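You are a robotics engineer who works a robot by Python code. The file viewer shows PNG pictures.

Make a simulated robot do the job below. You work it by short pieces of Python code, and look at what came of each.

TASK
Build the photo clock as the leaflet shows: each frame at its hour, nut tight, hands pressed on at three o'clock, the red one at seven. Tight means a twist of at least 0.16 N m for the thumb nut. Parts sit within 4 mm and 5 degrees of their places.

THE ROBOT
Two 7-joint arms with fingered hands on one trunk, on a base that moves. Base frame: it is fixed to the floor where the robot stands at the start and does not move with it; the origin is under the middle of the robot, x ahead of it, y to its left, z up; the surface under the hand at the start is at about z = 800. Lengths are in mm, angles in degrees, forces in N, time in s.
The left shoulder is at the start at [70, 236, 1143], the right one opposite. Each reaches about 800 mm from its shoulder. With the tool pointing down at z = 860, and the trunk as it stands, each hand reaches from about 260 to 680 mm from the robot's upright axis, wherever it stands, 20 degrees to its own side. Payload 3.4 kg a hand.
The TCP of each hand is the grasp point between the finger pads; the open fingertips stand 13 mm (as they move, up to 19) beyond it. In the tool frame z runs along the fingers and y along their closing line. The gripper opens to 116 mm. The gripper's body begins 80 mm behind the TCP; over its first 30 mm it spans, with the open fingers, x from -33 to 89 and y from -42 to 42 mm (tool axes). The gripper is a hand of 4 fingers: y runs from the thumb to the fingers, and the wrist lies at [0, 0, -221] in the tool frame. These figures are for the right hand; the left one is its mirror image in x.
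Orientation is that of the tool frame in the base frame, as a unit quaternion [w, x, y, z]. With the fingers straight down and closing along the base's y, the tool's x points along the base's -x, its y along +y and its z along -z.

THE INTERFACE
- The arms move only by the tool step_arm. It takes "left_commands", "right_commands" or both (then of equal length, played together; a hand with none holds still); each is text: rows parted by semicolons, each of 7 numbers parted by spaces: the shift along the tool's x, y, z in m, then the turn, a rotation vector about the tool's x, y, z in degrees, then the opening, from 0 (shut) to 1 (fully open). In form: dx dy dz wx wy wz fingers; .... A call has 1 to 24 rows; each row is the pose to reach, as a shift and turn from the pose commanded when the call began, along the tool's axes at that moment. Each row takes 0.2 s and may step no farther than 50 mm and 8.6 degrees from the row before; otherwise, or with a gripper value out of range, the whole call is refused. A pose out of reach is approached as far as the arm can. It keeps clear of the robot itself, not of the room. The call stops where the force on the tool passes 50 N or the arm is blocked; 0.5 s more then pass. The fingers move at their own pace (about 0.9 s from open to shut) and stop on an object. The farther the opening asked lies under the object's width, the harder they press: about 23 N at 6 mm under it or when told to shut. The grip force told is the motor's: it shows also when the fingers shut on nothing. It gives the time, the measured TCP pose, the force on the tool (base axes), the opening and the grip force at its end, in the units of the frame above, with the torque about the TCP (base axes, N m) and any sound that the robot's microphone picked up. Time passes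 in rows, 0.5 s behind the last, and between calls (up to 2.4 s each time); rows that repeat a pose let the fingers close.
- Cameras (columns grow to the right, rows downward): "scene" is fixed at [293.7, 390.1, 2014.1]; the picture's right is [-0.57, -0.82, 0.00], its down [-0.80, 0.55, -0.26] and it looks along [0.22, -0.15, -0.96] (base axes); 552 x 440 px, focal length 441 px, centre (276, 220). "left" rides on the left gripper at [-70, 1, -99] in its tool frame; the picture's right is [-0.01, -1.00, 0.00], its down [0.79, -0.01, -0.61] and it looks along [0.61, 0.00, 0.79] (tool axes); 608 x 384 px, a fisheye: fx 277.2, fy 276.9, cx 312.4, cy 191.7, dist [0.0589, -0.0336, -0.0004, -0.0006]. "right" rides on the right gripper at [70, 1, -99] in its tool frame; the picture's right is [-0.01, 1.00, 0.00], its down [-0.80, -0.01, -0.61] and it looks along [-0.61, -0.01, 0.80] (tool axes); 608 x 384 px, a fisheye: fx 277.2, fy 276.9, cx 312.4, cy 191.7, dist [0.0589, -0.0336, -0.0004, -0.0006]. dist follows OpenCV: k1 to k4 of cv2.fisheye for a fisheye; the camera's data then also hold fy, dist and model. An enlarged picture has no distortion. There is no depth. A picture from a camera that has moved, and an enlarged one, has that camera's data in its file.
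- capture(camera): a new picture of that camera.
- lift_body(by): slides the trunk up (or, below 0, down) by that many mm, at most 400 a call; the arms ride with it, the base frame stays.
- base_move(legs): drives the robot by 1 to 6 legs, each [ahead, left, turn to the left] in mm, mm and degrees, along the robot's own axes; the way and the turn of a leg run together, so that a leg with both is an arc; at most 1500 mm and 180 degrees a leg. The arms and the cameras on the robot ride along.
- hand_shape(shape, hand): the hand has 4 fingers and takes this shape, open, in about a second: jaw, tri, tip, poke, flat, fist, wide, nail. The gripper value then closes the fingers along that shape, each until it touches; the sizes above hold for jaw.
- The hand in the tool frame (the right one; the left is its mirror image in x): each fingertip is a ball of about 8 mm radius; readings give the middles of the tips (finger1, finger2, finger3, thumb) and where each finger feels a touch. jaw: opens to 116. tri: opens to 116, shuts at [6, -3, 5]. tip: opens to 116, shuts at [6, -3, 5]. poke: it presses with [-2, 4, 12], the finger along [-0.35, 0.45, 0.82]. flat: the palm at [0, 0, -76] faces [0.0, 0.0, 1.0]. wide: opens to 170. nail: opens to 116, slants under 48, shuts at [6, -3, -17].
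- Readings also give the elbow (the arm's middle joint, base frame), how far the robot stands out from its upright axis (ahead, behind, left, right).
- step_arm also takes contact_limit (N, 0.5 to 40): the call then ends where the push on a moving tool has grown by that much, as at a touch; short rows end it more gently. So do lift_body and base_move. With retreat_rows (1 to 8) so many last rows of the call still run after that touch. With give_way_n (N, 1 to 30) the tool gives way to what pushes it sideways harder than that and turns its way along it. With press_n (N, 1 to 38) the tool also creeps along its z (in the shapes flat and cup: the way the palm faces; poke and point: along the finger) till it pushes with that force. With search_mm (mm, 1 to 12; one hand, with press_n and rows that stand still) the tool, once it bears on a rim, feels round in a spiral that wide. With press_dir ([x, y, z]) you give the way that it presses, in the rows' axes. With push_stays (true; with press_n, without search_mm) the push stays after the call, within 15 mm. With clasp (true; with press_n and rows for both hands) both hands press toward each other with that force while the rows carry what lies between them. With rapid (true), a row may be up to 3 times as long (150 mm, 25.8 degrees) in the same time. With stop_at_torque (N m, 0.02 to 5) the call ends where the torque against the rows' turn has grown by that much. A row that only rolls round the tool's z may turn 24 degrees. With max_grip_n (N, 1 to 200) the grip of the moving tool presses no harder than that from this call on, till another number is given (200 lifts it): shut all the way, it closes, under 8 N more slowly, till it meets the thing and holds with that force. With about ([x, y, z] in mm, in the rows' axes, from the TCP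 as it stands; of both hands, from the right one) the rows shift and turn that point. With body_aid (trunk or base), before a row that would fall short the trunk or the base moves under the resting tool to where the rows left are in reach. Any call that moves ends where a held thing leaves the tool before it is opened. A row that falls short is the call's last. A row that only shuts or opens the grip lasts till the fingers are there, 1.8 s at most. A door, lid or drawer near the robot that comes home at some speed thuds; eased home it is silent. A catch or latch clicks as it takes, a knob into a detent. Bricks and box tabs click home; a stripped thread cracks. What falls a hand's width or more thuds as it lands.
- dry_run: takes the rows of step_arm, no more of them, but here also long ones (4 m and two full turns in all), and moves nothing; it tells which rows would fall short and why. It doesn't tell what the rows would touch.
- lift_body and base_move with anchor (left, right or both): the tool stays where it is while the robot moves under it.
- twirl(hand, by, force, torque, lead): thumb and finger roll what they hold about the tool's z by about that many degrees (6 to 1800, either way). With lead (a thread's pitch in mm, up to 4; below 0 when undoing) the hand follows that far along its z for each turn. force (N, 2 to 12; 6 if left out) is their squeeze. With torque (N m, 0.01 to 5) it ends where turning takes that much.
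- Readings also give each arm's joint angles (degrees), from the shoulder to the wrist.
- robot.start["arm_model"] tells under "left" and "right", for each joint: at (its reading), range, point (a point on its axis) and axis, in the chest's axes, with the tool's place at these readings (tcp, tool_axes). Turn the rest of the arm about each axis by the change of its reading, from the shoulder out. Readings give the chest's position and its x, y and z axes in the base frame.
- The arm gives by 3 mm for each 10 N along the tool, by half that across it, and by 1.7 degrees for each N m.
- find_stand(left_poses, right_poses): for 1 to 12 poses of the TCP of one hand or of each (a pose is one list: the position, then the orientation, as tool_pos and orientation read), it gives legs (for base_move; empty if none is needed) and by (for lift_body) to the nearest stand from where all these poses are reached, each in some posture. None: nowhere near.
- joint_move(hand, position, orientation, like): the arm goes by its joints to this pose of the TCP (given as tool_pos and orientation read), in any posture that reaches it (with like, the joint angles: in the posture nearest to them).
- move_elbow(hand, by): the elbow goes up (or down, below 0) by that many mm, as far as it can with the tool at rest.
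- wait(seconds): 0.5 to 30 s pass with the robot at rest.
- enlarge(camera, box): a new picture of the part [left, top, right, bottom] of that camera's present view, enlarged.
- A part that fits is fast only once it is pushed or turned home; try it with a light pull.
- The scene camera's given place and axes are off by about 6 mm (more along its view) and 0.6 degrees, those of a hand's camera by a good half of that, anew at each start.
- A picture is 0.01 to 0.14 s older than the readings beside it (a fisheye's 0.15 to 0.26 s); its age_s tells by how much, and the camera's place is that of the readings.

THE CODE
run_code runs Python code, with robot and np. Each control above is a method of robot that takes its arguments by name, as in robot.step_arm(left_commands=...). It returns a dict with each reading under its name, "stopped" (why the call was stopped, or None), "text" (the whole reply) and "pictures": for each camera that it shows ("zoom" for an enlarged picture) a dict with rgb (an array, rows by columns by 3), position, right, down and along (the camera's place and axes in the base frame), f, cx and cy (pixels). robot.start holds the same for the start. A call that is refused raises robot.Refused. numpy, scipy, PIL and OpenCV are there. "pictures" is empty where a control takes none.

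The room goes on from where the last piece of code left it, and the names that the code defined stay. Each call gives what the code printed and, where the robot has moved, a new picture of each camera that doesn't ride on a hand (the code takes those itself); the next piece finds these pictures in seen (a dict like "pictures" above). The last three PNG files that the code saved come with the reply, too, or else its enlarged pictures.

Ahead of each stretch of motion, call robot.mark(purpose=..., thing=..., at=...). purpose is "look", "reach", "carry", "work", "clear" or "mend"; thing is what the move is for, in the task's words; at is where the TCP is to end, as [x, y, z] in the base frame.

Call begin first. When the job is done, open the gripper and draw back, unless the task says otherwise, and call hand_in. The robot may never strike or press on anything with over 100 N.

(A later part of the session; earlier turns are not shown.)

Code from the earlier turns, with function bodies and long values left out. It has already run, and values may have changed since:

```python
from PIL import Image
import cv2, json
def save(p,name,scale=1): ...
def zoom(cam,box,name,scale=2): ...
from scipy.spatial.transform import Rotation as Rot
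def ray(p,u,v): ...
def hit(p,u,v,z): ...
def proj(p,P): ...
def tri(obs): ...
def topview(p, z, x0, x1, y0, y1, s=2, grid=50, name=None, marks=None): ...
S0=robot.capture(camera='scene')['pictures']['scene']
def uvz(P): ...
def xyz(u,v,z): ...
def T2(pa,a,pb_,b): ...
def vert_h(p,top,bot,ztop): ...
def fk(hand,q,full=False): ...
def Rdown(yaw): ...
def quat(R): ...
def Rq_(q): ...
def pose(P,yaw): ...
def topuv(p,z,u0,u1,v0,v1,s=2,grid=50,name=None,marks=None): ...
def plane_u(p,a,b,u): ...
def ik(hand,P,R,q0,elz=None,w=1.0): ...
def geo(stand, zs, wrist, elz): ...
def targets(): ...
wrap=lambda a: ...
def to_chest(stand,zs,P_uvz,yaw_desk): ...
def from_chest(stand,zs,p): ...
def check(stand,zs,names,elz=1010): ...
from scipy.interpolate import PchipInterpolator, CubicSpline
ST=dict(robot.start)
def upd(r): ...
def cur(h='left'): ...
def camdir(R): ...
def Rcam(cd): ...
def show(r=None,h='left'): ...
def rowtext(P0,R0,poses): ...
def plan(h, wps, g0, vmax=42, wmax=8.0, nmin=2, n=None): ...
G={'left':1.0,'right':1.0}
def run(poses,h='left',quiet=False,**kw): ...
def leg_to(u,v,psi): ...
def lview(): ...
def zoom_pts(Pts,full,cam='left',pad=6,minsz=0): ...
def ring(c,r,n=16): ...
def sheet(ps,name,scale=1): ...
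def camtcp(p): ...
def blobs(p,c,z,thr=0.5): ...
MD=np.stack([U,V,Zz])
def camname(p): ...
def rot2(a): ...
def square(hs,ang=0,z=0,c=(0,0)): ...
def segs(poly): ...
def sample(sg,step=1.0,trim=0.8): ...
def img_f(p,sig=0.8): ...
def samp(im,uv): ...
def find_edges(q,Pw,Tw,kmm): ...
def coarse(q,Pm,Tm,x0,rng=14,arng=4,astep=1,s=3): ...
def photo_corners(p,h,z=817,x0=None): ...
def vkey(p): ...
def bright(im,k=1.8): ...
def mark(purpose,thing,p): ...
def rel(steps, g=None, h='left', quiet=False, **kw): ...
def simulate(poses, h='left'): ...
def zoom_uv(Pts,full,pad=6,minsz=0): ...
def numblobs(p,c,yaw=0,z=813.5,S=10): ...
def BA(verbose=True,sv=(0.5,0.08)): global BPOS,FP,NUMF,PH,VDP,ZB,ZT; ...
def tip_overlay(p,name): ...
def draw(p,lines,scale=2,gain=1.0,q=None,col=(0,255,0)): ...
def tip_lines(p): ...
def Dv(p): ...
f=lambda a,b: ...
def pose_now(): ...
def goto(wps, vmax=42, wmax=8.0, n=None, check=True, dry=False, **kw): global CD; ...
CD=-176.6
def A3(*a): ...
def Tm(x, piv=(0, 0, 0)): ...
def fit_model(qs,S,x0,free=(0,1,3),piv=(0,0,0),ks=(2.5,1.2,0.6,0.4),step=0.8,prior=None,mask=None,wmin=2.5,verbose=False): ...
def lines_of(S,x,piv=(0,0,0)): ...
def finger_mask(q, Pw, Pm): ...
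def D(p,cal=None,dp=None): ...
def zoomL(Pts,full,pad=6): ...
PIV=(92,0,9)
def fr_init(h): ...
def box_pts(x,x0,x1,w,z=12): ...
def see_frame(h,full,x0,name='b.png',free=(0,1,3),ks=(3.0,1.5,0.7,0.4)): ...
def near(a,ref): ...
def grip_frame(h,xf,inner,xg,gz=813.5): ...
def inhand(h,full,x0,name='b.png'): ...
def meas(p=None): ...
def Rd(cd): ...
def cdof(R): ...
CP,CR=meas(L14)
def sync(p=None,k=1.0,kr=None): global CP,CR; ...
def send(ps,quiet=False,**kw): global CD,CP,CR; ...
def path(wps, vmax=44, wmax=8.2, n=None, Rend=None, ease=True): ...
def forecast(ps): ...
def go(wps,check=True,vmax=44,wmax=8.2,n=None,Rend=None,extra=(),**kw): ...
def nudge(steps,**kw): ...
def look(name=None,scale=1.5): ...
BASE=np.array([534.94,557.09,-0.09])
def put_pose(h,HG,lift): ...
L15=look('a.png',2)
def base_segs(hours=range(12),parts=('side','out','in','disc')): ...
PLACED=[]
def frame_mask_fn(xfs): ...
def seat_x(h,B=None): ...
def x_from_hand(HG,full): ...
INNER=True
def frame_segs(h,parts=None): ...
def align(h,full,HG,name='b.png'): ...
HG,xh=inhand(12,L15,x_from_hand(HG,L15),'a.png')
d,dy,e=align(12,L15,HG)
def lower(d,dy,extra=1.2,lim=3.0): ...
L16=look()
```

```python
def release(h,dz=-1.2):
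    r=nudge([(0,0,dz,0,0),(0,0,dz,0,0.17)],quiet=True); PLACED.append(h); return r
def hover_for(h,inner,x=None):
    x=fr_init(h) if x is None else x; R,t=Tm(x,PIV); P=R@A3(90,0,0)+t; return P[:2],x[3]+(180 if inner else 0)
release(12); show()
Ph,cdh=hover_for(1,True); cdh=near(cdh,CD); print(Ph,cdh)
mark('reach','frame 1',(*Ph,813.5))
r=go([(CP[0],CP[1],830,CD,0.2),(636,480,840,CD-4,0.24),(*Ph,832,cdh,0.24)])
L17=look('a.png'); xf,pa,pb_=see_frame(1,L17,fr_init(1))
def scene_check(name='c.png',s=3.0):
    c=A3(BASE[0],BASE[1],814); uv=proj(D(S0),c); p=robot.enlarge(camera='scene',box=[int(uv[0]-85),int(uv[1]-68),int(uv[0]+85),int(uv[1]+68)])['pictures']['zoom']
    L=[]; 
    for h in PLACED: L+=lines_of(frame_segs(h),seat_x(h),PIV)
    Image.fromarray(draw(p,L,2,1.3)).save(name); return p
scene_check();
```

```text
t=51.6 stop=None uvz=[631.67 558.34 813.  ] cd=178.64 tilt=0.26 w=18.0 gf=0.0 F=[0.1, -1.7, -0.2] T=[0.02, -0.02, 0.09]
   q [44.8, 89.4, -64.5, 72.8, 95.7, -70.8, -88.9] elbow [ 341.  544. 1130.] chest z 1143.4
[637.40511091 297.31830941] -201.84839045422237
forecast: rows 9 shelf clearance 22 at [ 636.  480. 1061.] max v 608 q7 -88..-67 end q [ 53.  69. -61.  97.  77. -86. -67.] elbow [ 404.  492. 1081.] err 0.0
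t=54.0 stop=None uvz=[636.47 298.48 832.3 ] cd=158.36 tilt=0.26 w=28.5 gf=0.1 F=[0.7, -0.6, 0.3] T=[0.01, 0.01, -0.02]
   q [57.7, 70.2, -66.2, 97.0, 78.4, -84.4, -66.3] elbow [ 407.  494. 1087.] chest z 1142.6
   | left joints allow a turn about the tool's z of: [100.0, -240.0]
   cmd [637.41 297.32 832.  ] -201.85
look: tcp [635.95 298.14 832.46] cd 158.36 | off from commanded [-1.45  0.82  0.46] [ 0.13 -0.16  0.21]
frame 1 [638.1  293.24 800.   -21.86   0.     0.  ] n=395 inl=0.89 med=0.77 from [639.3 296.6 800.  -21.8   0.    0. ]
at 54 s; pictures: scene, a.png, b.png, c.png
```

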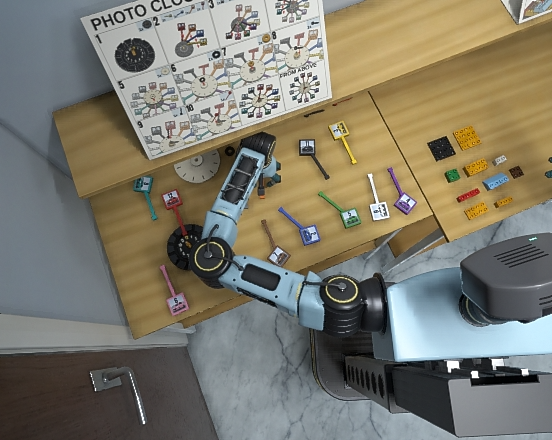

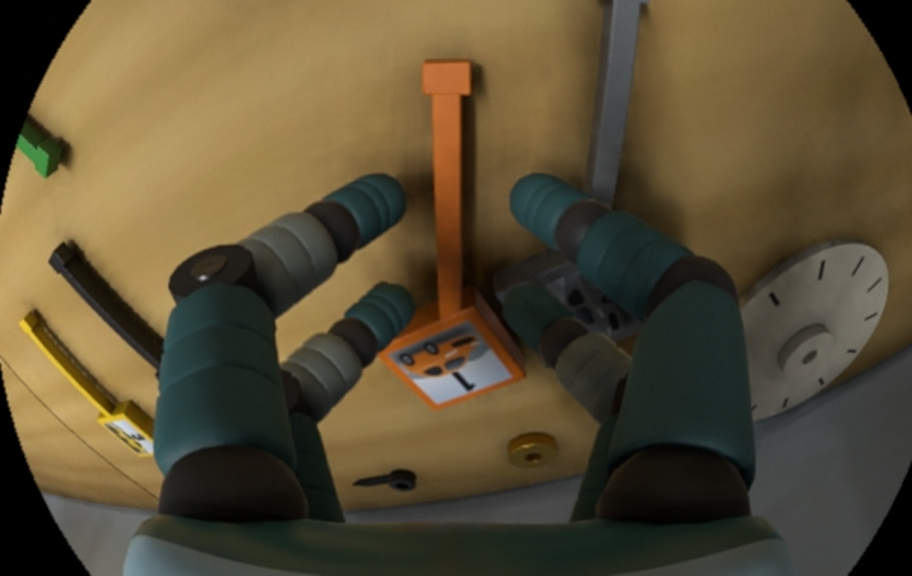

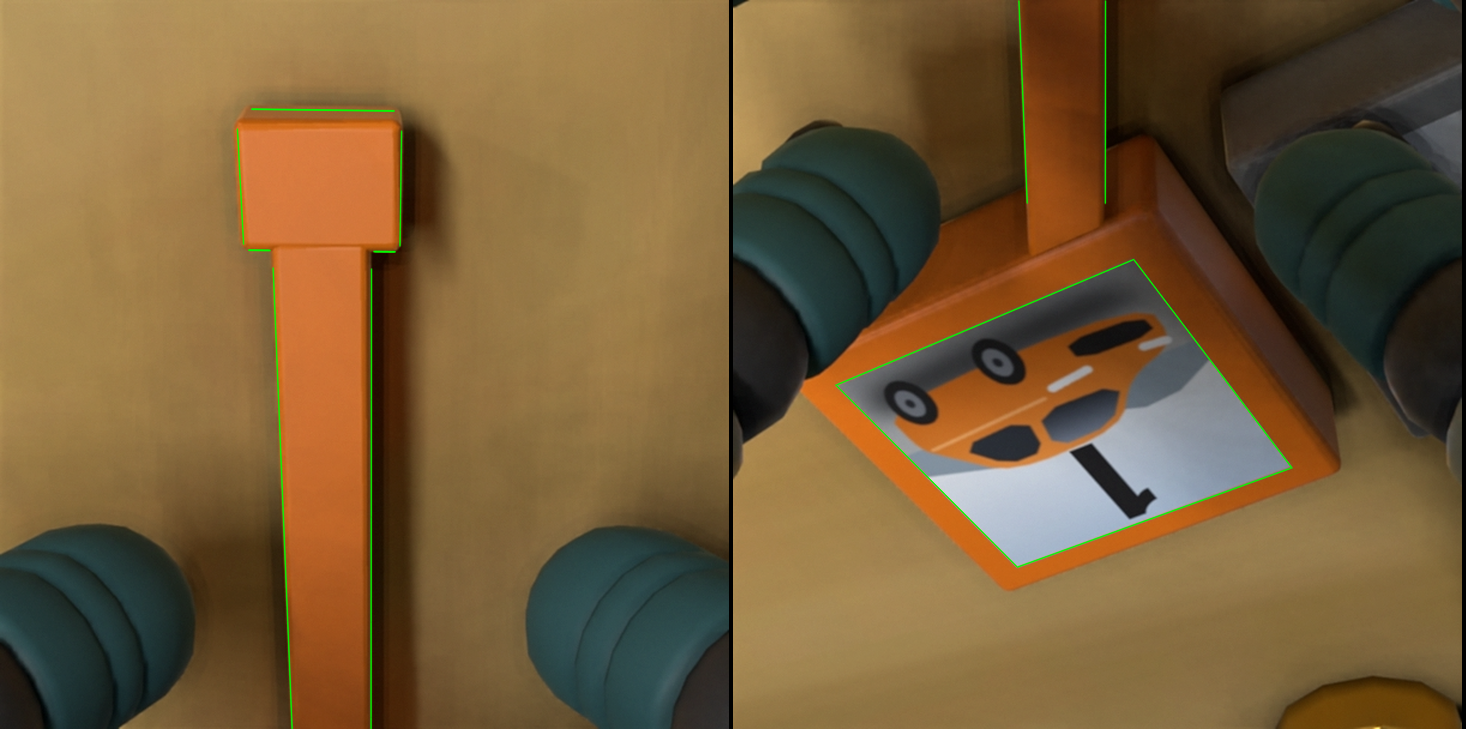

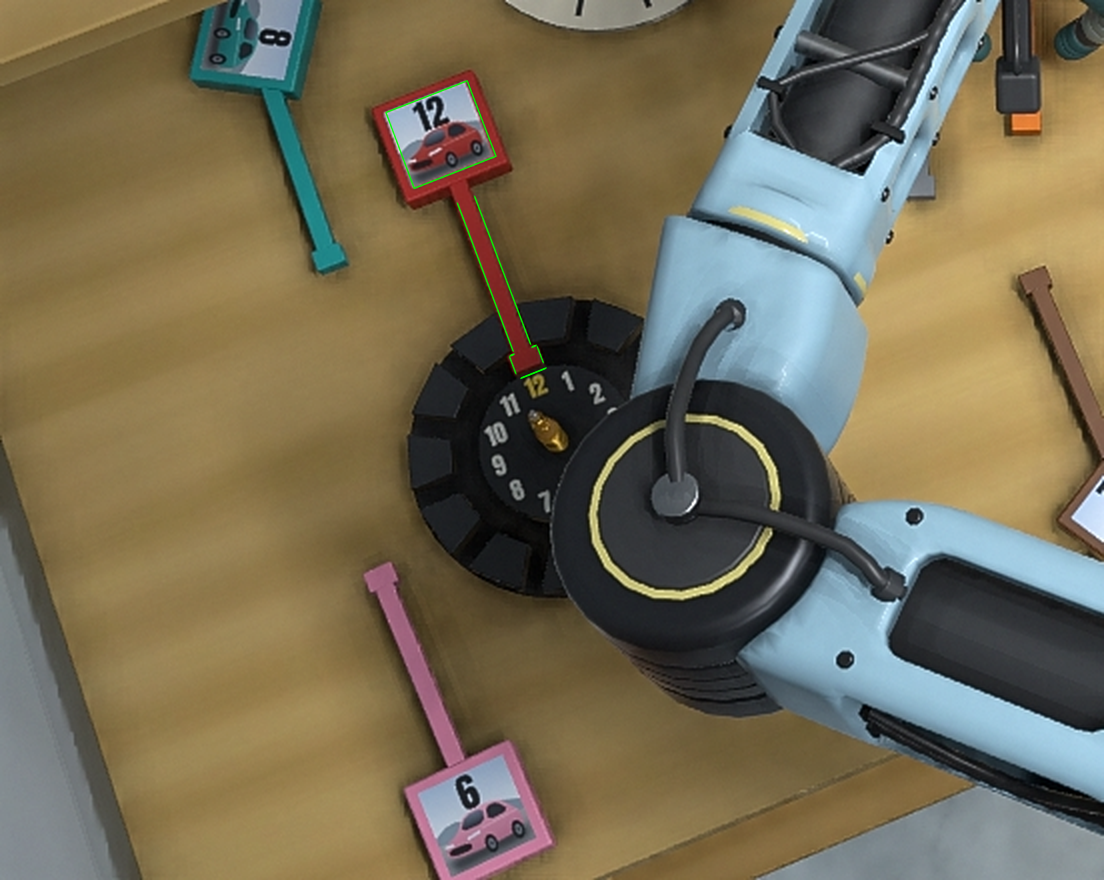

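```python
def path(wps,vmax=44,wmax=8.2,n=None,Rend=None,ease=True):
    K=np.array([np.r_[CP,CD,G['left']]]+[np.array(w,float) for w in wps])
    seg=np.maximum(np.maximum(np.linalg.norm(np.diff(K[:,:3],axis=0),axis=1)/vmax,np.abs(np.diff(K[:,3]))/wmax),0.3)
    s=np.r_[0,np.cumsum(seg)]; f=PchipInterpolator(s,K); ss=np.linspace(0,s[-1],800); Q=f(ss)
    cost=np.maximum(np.linalg.norm(np.diff(Q[:,:3],axis=0),axis=1)/vmax,np.abs(np.diff(Q[:,3]))/wmax)+1e-6; c=np.r_[0,np.cumsum(cost)]
    tail=([0.55,0.2,0.04,0.0] if c[-1]>3 else [0.3,0.03]) if ease else []; head=[0.5] if c[-1]>3 else []
    m=max(1,int(np.ceil(c[-1]-sum(tail)-sum(head)))); w=np.array(head+[1.0]*m+tail); N=len(w); tt=np.cumsum(w)/w.sum()
    Q=f(np.interp(tt*c[-1],c,ss))
    t0=Rot.from_matrix(Rd(CD).T@CR).as_rotvec(); t1=np.zeros(3) if Rend is None else Rot.from_matrix(Rd(K[-1,3]).T@Rend).as_rotvec()
    return [(q[:3],Rd(q[3])@Rot.from_rotvec(t0+(t1-t0)*k).as_matrix(),float(np.clip(q[4],0,1))) for k,q in zip(tt,Q)]
def grip_target(xf,inner,xg):
    R,t=Tm(xf,PIV); Pg=R@A3(xg,0,0)+t; cd=near(xf[3]+(180 if inner else 0),CD)
    return Pg[:2]-Rd(cd)[:2,1]*0.6,cd
Pg,cdg=grip_target(fr_init(1),True,90.5)
r=go([(*Pg,824,cdg,0.18),(*Pg,813.7,cdg,0.17)],vmax=9,check=False)
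L18=look('a.png'); xf,pa,pb_=see_frame(1,L18,fr_init(1),free=(0,1,2,3))
P,R=meas(L18); Rf,tf=Tm(xf,PIV); print('tcp in frame',(Rf.T@(P-tf)).round(2))
```

```text
t=55.4 stop=None uvz=[637.2  295.88 813.2 ] cd=157.89 tilt=0.23 w=19.8 gf=0.1 F=[0.1, 0.7, 0.6] T=[0.0, -0.01, -0.02]
   q [56.0, 69.2, -66.9, 95.5, 77.4, -82.0, -67.1] elbow [ 404.  491. 1085.] chest z 1142.5
   | left_touch: [-, -, -, [-19.6, -18.8, 13.4]]
   | left joints allow a turn about the tool's z of: [100.0, -240.0]
   cmd [638.09 297.69 813.7 ] -201.85
look: tcp [636.77 297.52 812.89] cd 157.91 | off from commanded [-1.32 -0.17 -0.81] [-0.   -0.19 -0.24]
frame 1 [639.41 297.39 799.33 -26.8    0.     0.  ] n=404 inl=0.92 med=0.32 from [639.3 296.6 800.  -21.8   0.    0. ]
tcp in frame [89.59 -1.07 13.56]
at 55 s; pictures: scene, a.png, b.png
```

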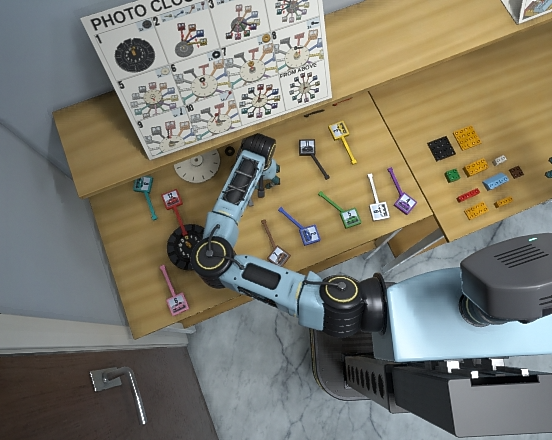

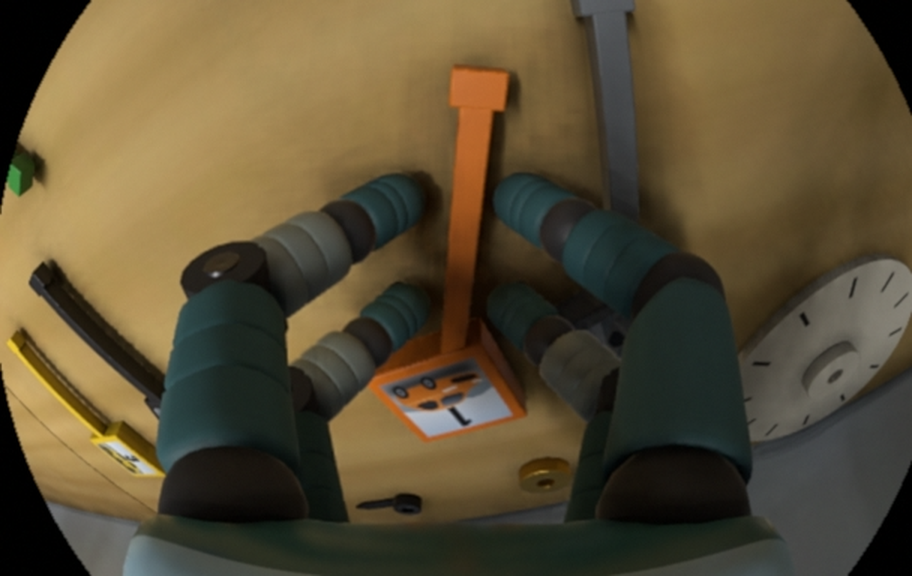

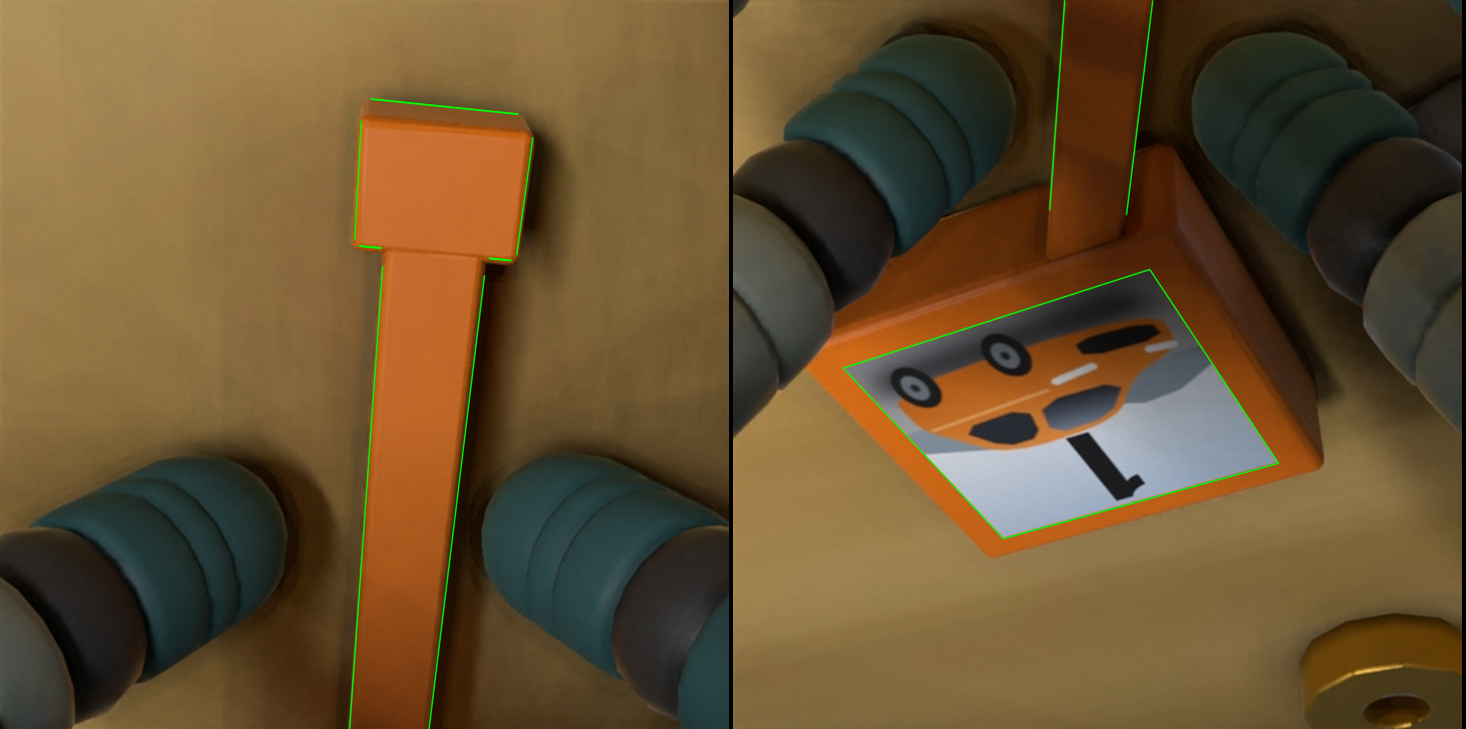

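```python
def quant(ps):
    # the opening changes only in clear steps
    out=[]; g=G['left']; fin=ps[-1][2]
    for P,R,k in ps:
        if abs(k-g)>0.1 and (abs(k-fin)>0.04 or k==fin): g=k
        elif abs(k-fin)<=0.04 and abs(fin-g)>0.027: g=fin
        out.append((P,R,g))
    return out
_path=path
def path(*a,**k): return quant(_path(*a,**k))
e=Rf[:,0]*0.6
r=nudge([(e[0],e[1],1.2,-1.5,G['left']),(e[0],e[1],1.2,-1.5,0)],max_grip_n=14); print(ST['left_fingertips'])
L19=look('a.png'); HG,xh=inhand(1,L19,xf); 
def hg_print(HG): print('tcp in frame',(-HG[0].T@HG[1]).round(2),'angles',Rot.from_matrix(HG[0]).as_euler('zyx',degrees=True).round(2))
hg_print(HG)
```

```text
t=56.9 stop=None uvz=[638.08 298.1  813.9 ] cd=156.48 tilt=0.11 w=4.2 gf=14.1 F=[0.0, -0.2, -0.1] T=[0.0, 0.01, -0.01]
   q [56.1, 69.1, -66.8, 95.3, 77.5, -82.3, -68.7] elbow [ 403.  490. 1084.] chest z 1142.6
   | left_touch: [[-19.6, 5.5, 4.1], [17.6, 4.1, 3.9], [19.0, -4.0, 4.0], [-18.3, -3.1, 3.3]]
   | left joints allow a turn about the tool's z of: [100.0, -240.0]
   cmd [638.63 297.42 814.9 ] -203.35
[[-19.5, 10.2, 4.8], [18.5, 9.2, 4.0], [19.1, -8.1, 3.5], [-19.6, -7.9, 3.5]]
look: tcp [638.15 298.13 814.12] cd 156.44 | off from commanded [-0.48  0.71 -0.78] [ 0.05 -0.03 -0.21]
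frame 1 [642.54 295.03 791.13 -24.25  -3.69   0.  ] n=257 inl=0.58 med=1.17 from [639.4 297.4 799.3 -26.8   0.    0. ]
tcp in frame [87.66  1.06 23.39] angles [ -0.66  -3.66 179.93]
at 57 s; pictures: scene, a.png, b.png
```

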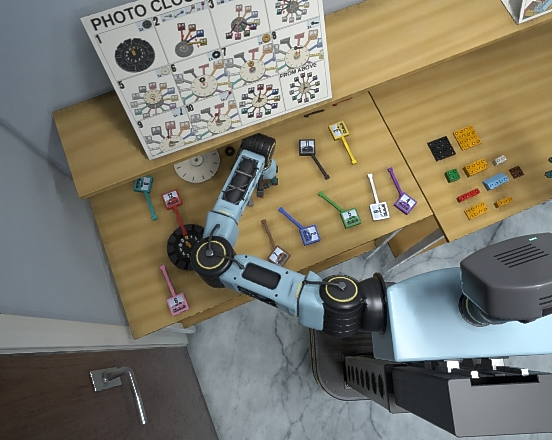

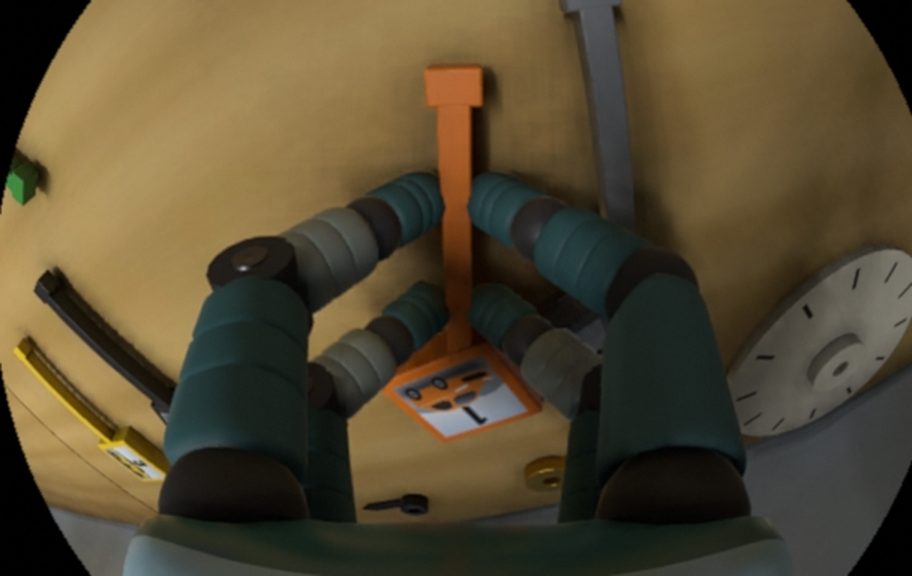

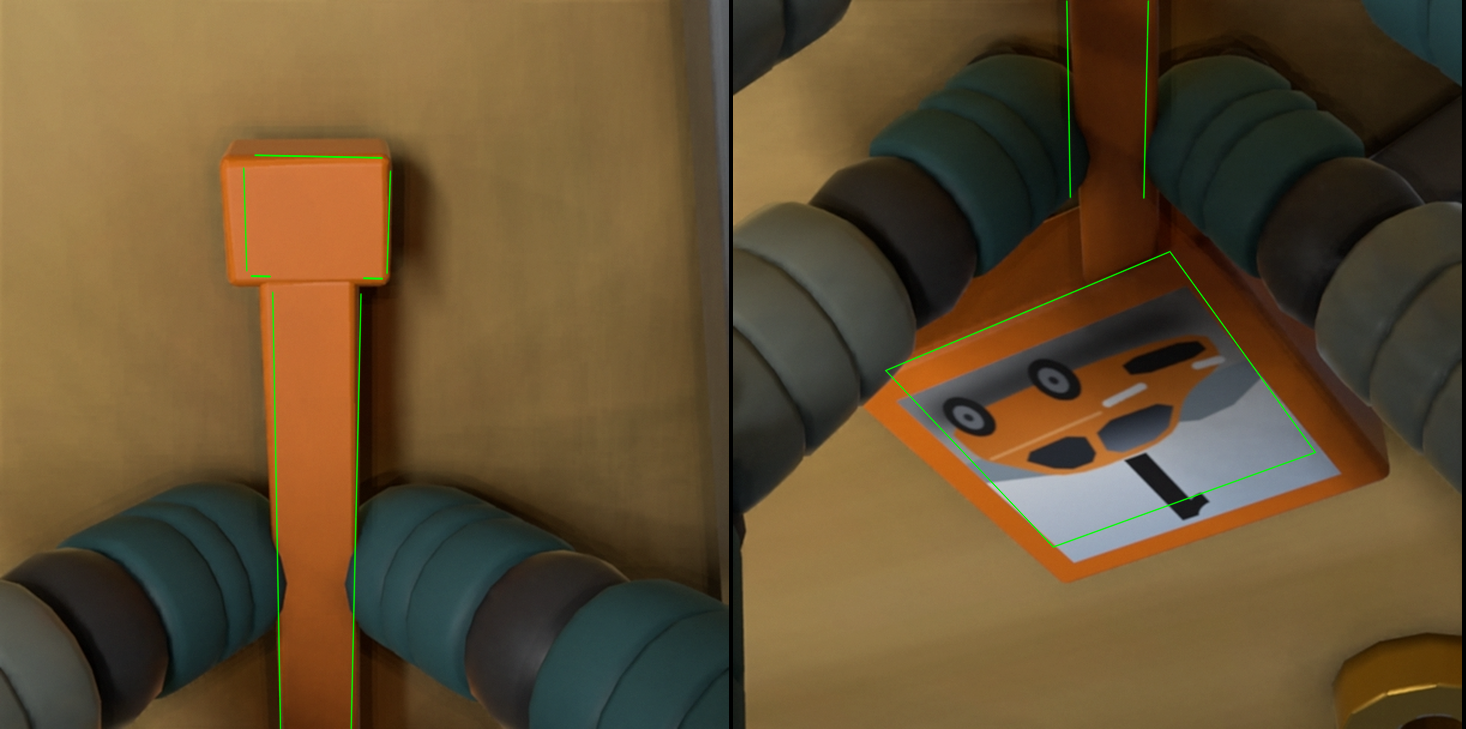

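```python
def inhand(h,full,xg=90.5,name='b.png',zf=800):
    P,R=meas(full); cd=cdof(R); best=None; S=frame_segs(h); pics=None
    for dyaw in(1.5,3.5,-0.5):
        a=cd+(180 if INNER else 0)+dyaw; c=P+R[:,1]*0.9+rot2(a)@A3(92-xg,0,0); x0=np.array([c[0],c[1],zf,a,0,0])
        if pics is None: pics=(zoomL(box_pts(x0,30,85,14),full),zoomL(box_pts(x0,112,180,34),full))
        qs=[D(p) for p in pics]
        x,_=fit_model(qs,S,x0,(0,1,3),PIV,mask=finger_mask,ks=(2.5,1.5))
        x,info=fit_model(qs,S,x,(0,1,2,3,4),PIV,mask=finger_mask,ks=(1.0,0.6,0.4))
        sc=float(info.split()[0][2:])*float(info.split()[1][4:])
        if best is None or sc>best[0]: best=(sc,x,info)
        if float(info.split()[1][4:])>0.82 and abs(x[4])<1 and abs(x[2]-zf)<1.5: break
    _,x,info=best; print('frame',h,'in hand',x.round(2),info)
    if name: sheet([draw(p,lines_of(S,x,PIV),1.0,1.3) for p in pics],name)
    Rf,t=Tm(x,PIV); Pc,Rc=camtcp(full); Rt=MD@Rc; Pt=MD@Pc; HG=(Rt.T@Rf,Rt.T@(t-Pt)); hg_print(HG)
    return HG,x
HG,xh=inhand(1,L19)
```

```text
frame 1 in hand [641.61 296.37 799.02 337.17  -0.36   0.  ] n=349 inl=0.83 med=0.87
tcp in frame [88.19  0.31 15.21] angles [  0.76  -0.33 179.98]
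at 57 s; pictures: b.png
```

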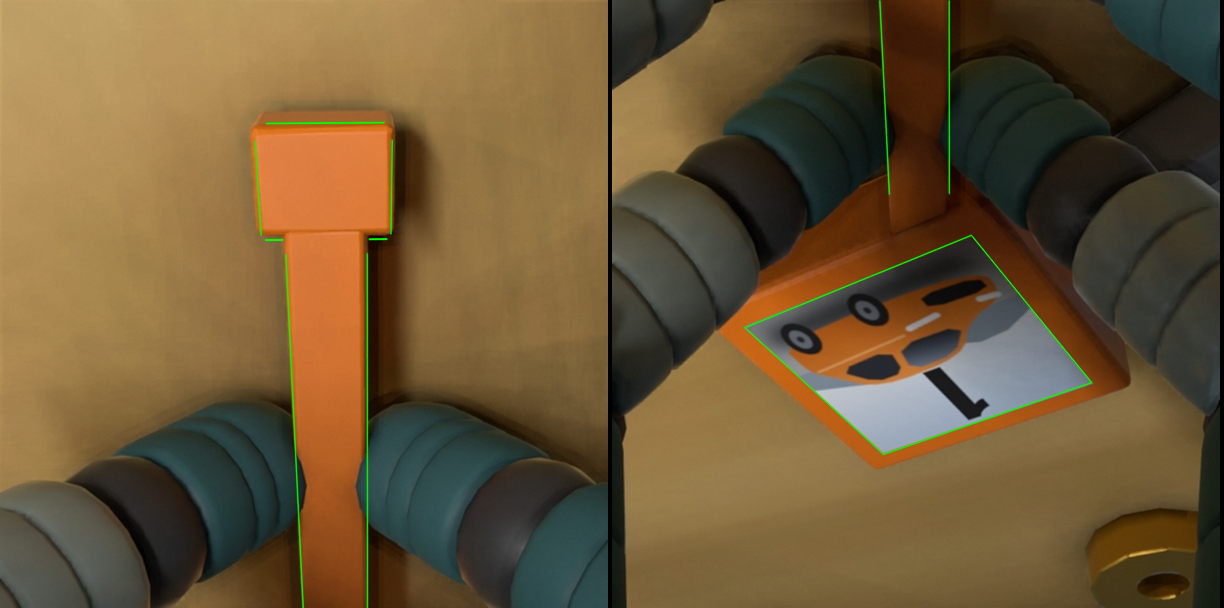

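```python
def frame_segs(h,parts=None):
    S=segs(square(19.05,30*h,14.3,(150,0)))
    S+=[(A3(45,s*3.95,12.4),A3(118,s*3.95,12.4)) for s in(1,-1)]
    S+=[(A3(35.2,s*6.3,12.4),A3(43.3,s*6.3,12.4)) for s in(1,-1)]
    if INNER: S+=[(A3(43.7,s*4.2,12.5),A3(43.7,s*5.9,12.5)) for s in(1,-1)]*8
    else: S+=[(A3(34.9,-5.8,12.8),A3(34.9,5.8,12.8))]*2
    return S
def fit_model(qs,S,x0,free=(0,1,3),piv=(0,0,0),ks=(2.5,1.2,0.6,0.4),step=0.8,prior=None,mask=None,wmin=2.5,xp=None):
    Pm,Tn,I=sample(S,step); x=np.array(x0,float); free=list(free); xi=x.copy() if xp is None else np.array(xp,float)
    pr=np.array([5,5,2,5,1,1.]) if prior is None else np.array(prior,float)
    for kmm in ks:
        R,t=Tm(x,piv); E=[]
        for q in qs:
            e,n,w,sc=find_edges(q,Pm@R.T+t,Tn@R.T,kmm); ok=w>wmin
            if mask is not None and ok.any(): ok[ok]=mask(q,(Pm@R.T+t)[ok],Pm[ok])
            if ok.any(): E.append((q,ok,e[ok],n[ok],np.clip(w[ok]/10,0.25,1),np.maximum(sc[ok],1)))
        def f(z):
            R,t=Tm(z,piv); return np.concatenate([((proj(q,Pm[ok]@R.T+t)-e)*n).sum(1)/np.maximum(0.5,0.1*sc)*w for q,ok,e,n,w,sc in E])
        for it in range(12):
            r=f(x); J=np.stack([(f(x+np.eye(6)[i]*0.01)-r)/0.01 for i in free],1); c=max(1,kmm*3)*(3 if it<2 else 1); w=1/(1+(r/c)**2)
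            Pw=np.diag(16/pr[free]**2); x[free]-=np.linalg.solve(J.T@(J*w[:,None])+Pw,J.T@(w*r)+Pw@(x-xi)[free])
    r=f(x); return x,f'n={len(r)} inl={np.mean(np.abs(r)<1.5):.2f} med={np.median(np.abs(r)):.2f}'
HG,xh=inhand(1,L19,89,name='c.png')
sync(L19,0.4)
def put_pose(h,HG,lift,rad=0.0):
    Rf=rot2(BASE[2]-30*h); tf=A3(BASE[0],BASE[1],800+lift)+Rf@A3(rad,0,0)
    yaw=cdof(Rf@HG[0].T); Rt=Rd(yaw); pv=A3(60,0,9); return Rf@pv+tf-Rt@(HG[0]@pv+HG[1]),yaw
BASE[2]=0.1
Pp,cdp=put_pose(1,HG,13.5,0.4); cdp=near(cdp,CD); print(Pp,cdp,CD)
mark('carry','frame 1',Pp-[0,0,13.5])
r=go([(CP[0]-1,CP[1]+1,832,CD,0),(622,420,838,(CD+cdp)/2,0),(*Pp,cdp,0)])
L20=look('a.png'); d,dy,e=align(1,L20,HG); print(d,dy)
```

```text
frame 1 in hand [640.94 296.65 799.99 337.24  -0.01   0.  ] n=359 inl=0.80 med=0.62
tcp in frame [88.88  0.31 14.22] angles [  0.83   0.02 179.97]
[612.49158296 512.85751229 827.70647954] -210.72967870016672 -203.34839045422237
forecast: rows 10 shelf clearance 25 at [ 627.  373. 1059.] max v 609 q7 -108..-69 end q [  50.   94.  -69.   87.   94.  -72. -108.] elbow [ 325.  549. 1143.] err 0.0
t=59.4 stop=None uvz=[612.14 513.86 826.4 ] cd=149.41 tilt=0.41 w=4.5 gf=13.9 F=[1.0, -0.6, -0.8] T=[-0.01, 0.0, -0.03]
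   q [47.7, 94.2, -67.0, 87.1, 93.9, -70.7, -107.6] elbow [ 324.  551. 1147.] chest z 1143.0
   | left_touch: [[-19.4, 5.0, 3.1], [17.9, 4.2, 3.8], [19.2, -4.1, 3.7], [-18.2, -2.8, 4.4]]
   | left joints allow a turn about the tool's z of: [60.0, -280.0]
   cmd [612.49 512.86 827.71] -210.73
look: tcp [612.41 512.79 827.1 ] cd 149.42 | off from commanded [-0.08 -0.06 -0.61] [ 0.1  -0.3   0.15]
frame 1 [615.21 510.31 813.17 -29.5   -0.28   0.  ] n=347 inl=0.74 med=0.88 from [615.1 510.5 813.2 -29.7  -0.2   0. ]
base [534.6  555.94 801.74] 0.09 n=275 inl=0.64 med=0.89
frame in slot axes: foot [ 0.62  0.26 11.17] mid-slot [ 0.62  0.38 11.25] head [ 0.62  1.06 11.72] yaw 0.41
[ -0.84594354  -0.22759639 -11.24912216] -0.40906248223683406
at 59 s; pictures: scene, c.png, a.png, b.png
```

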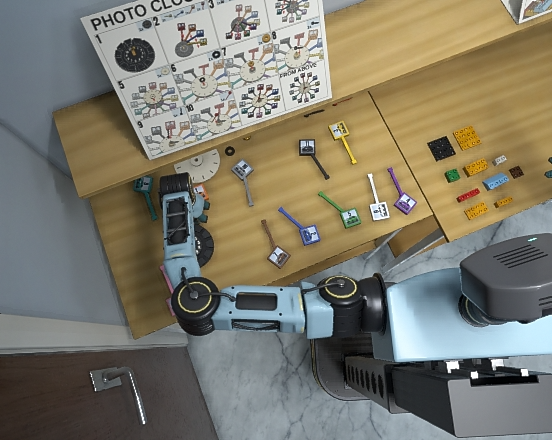

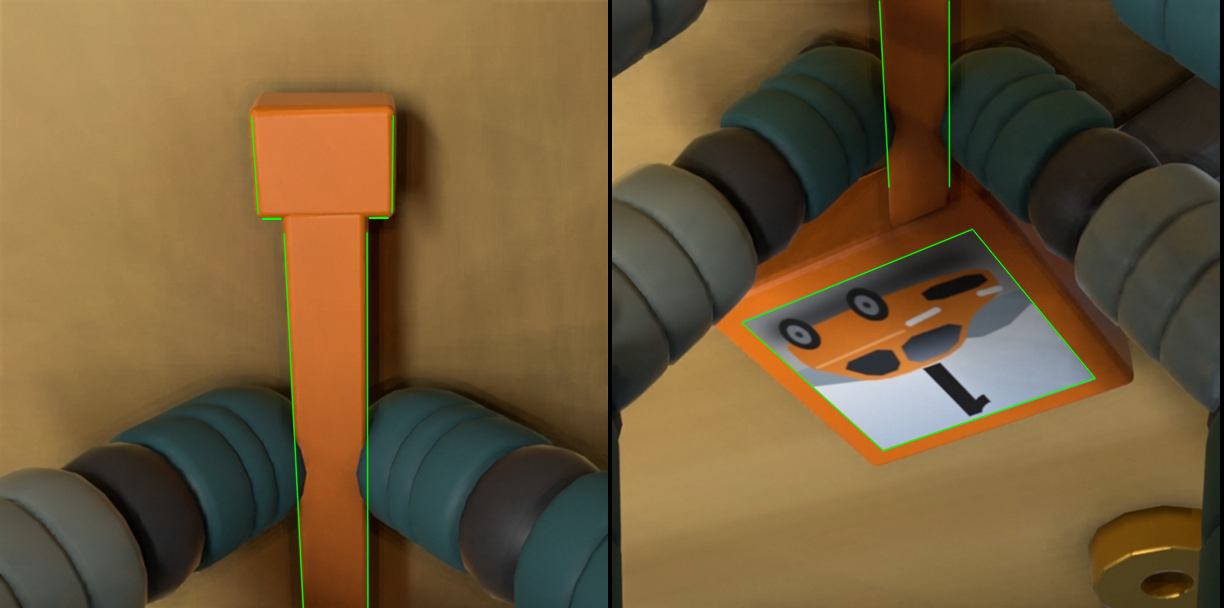

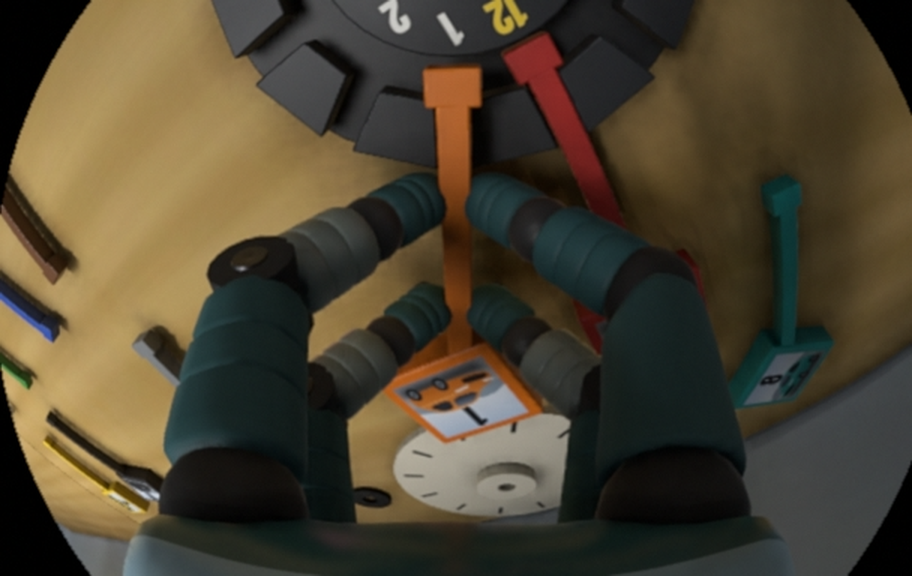

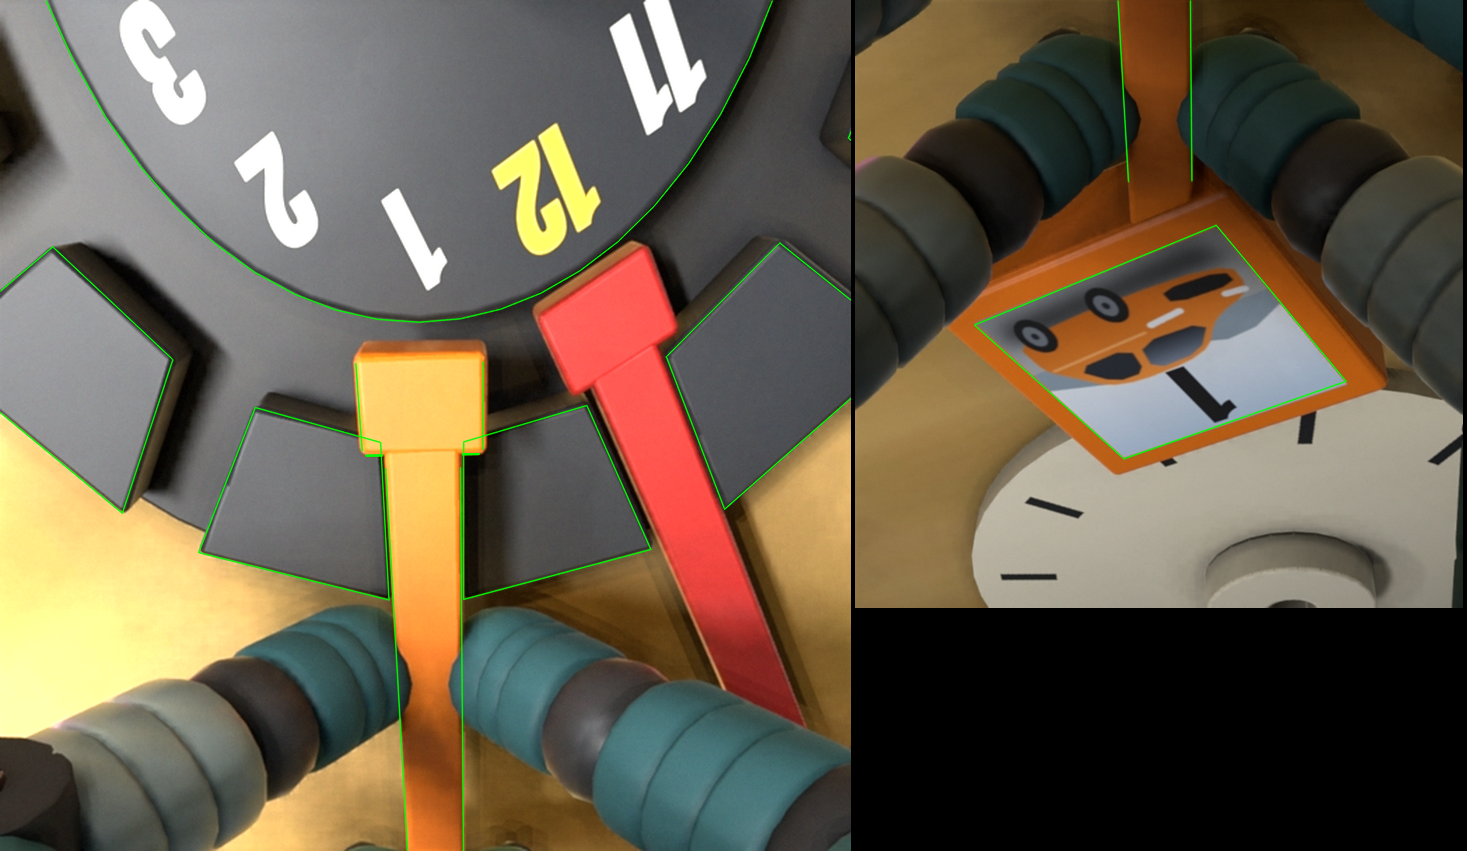

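```python
def lower(h,d,dy,HG,rad=0.7,extra=0.6,lim=4.0):
    e=rot2(BASE[2]-30*h)[:,0]*rad; zt=800+(-HG[0].T@HG[1])[2]; H=meas(LAST)[0][2]-zt+extra
    zs=[0.0]+list(np.linspace(1.5,H,int(np.ceil(H/3.5))))
    return nudge([(d[0]+e[0],d[1]+e[1],-z,dy) for z in zs],contact_limit=lim)
_look2=look
def look(name=None,scale=1.5):
    global LAST
    LAST=_look2(name,scale); return LAST
LAST=L20
r=lower(1,d,dy,HG,0.8)
L21=look(); d2,dy2,e2=align(1,L21,HG)
```

```text
t=60.8 stop=None uvz=[613.13 512.53 814.5 ] cd=148.94 tilt=0.16 w=4.5 gf=14.1 F=[0.6, -0.9, 0.6] T=[0.03, 0.02, 0.01]
   q [46.8, 93.2, -67.9, 86.3, 93.7, -69.0, -108.2] elbow [ 327.  545. 1143.] chest z 1143.0
   | left_touch: [[-19.1, 5.2, 4.8], [18.1, 3.8, 3.5], [19.7, -4.5, 4.2], [-19.6, -3.6, 3.7]]
   | left joints allow a turn about the tool's z of: [60.0, -280.0]
   cmd [612.34 512.23 814.23] -211.14
look: tcp [612.2  513.11 813.58] cd 148.86 | off from commanded [-0.14  0.88 -0.65] [ 0.09 -0.09 -0.  ]
frame 1 [614.49 511.45 799.02 -30.31  -0.01   0.  ] n=348 inl=0.74 med=0.80 from [614.3 511.5 799.  -30.4   0.    0. ]
base [534.03 558.52 798.18] 0.11 n=307 inl=0.63 med=1.04
frame in slot axes: foot [ 1.21 -0.33  0.83] mid-slot [ 1.21 -0.45  0.83] head [ 1.21 -1.14  0.86] yaw -0.42
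at 61 s; pictures: scene, b.png
```

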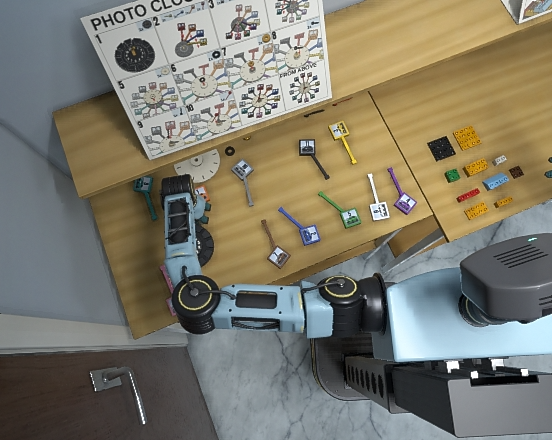

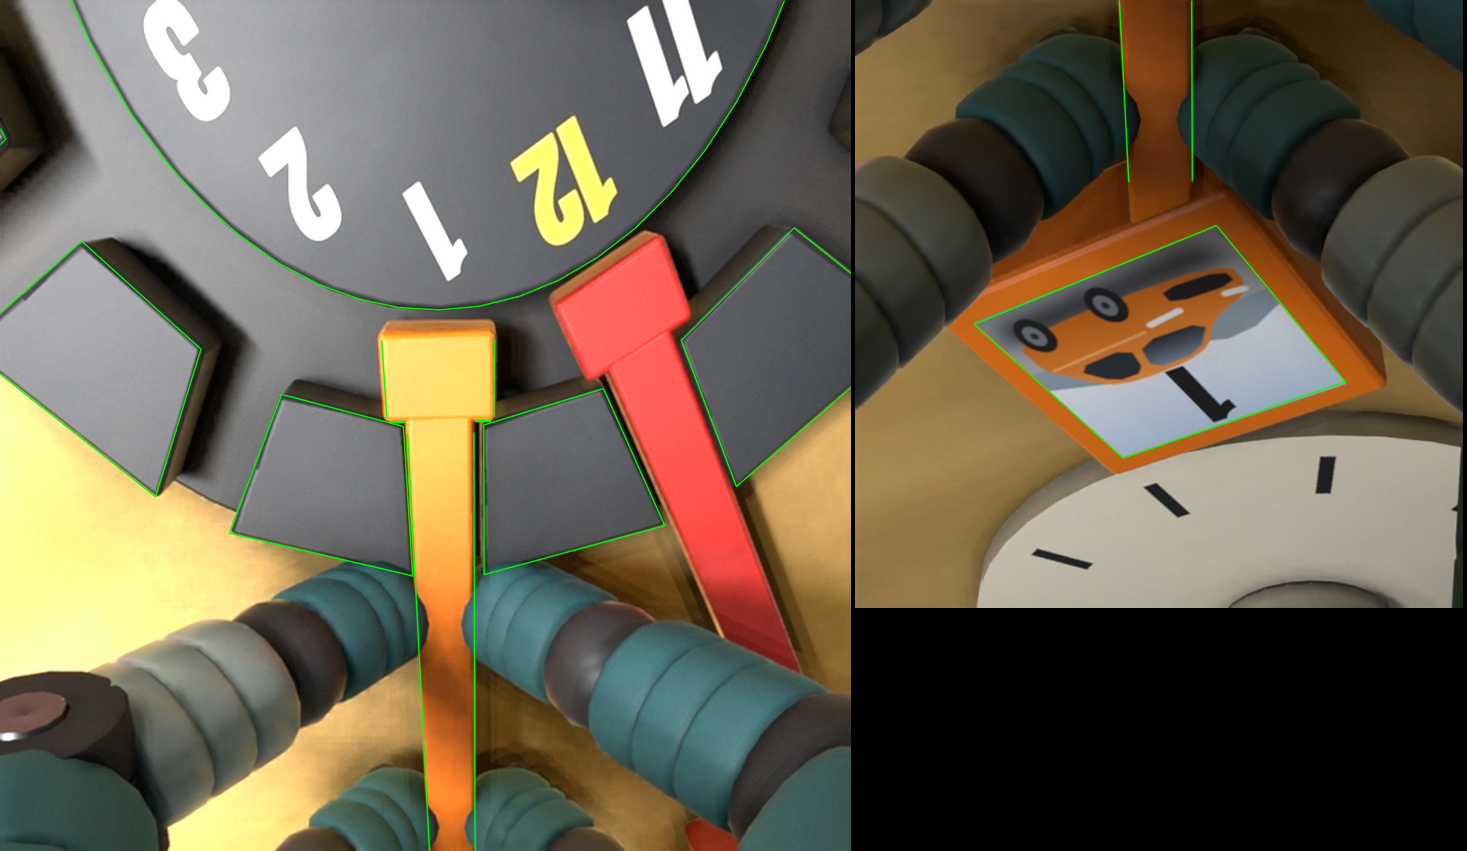

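```python
release(1,-0.7); show()
INNER=False
Ph,cdh=hover_for(2,False); cdh=near(cdh,CD); print(Ph,cdh)
mark('reach','frame 2',(*Ph,814.5))
r=go([(CP[0],CP[1],830,CD,0.17),(580,440,840,CD+15,0.17),(*Ph,831,cdh,0.21)])
L22=look('a.png'); xf,pa,pb_=see_frame(2,L22,fr_init(2))
scene_check();
```

```text
t=62.4 stop=None uvz=[612.16 513.25 814.1 ] cd=148.94 tilt=0.16 w=17.0 gf=0.1 F=[-0.8, -0.5, -1.2] T=[-0.01, -0.02, 0.03]
   q [46.7, 93.2, -67.9, 86.3, 93.7, -68.8, -108.1] elbow [ 327.  548. 1143.] chest z 1143.0
[489.18309618 261.00566506] -155.44412901003437
forecast: rows 11 shelf clearance 34 at [ 611.  509. 1055.] max v 614 q7 -106..4 end q [ 48.  83. -65. 132.  75. -80.   4.] elbow [ 360.  531. 1110.] err 0.0
t=65.1 stop=None uvz=[488.09 261.36 831.  ] cd=-155.40 tilt=0.00 w=23.4 gf=0.0 F=[-1.0, 0.2, -0.1] T=[0.02, 0.0, 0.03]
   q [49.6, 83.2, -68.0, 132.4, 74.2, -79.8, 4.4] elbow [ 361.  529. 1114.] chest z 1143.2
   | left joints allow a turn about the tool's z of: [170.0, -160.0]
   cmd [489.18 261.01 831.  ] -155.44
look: tcp [488.61 261.19 831.27] cd -155.46 | off from commanded [-0.58  0.19  0.27] [ 0.03 -0.   -0.02]
frame 2 [ 487.11  259.95  800.   -155.37    0.      0.  ] n=335 inl=0.61 med=0.96 from [ 487.4  260.2  800.  -155.4    0.     0. ]
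at 65 s; pictures: scene, a.png, b.png, c.png
```

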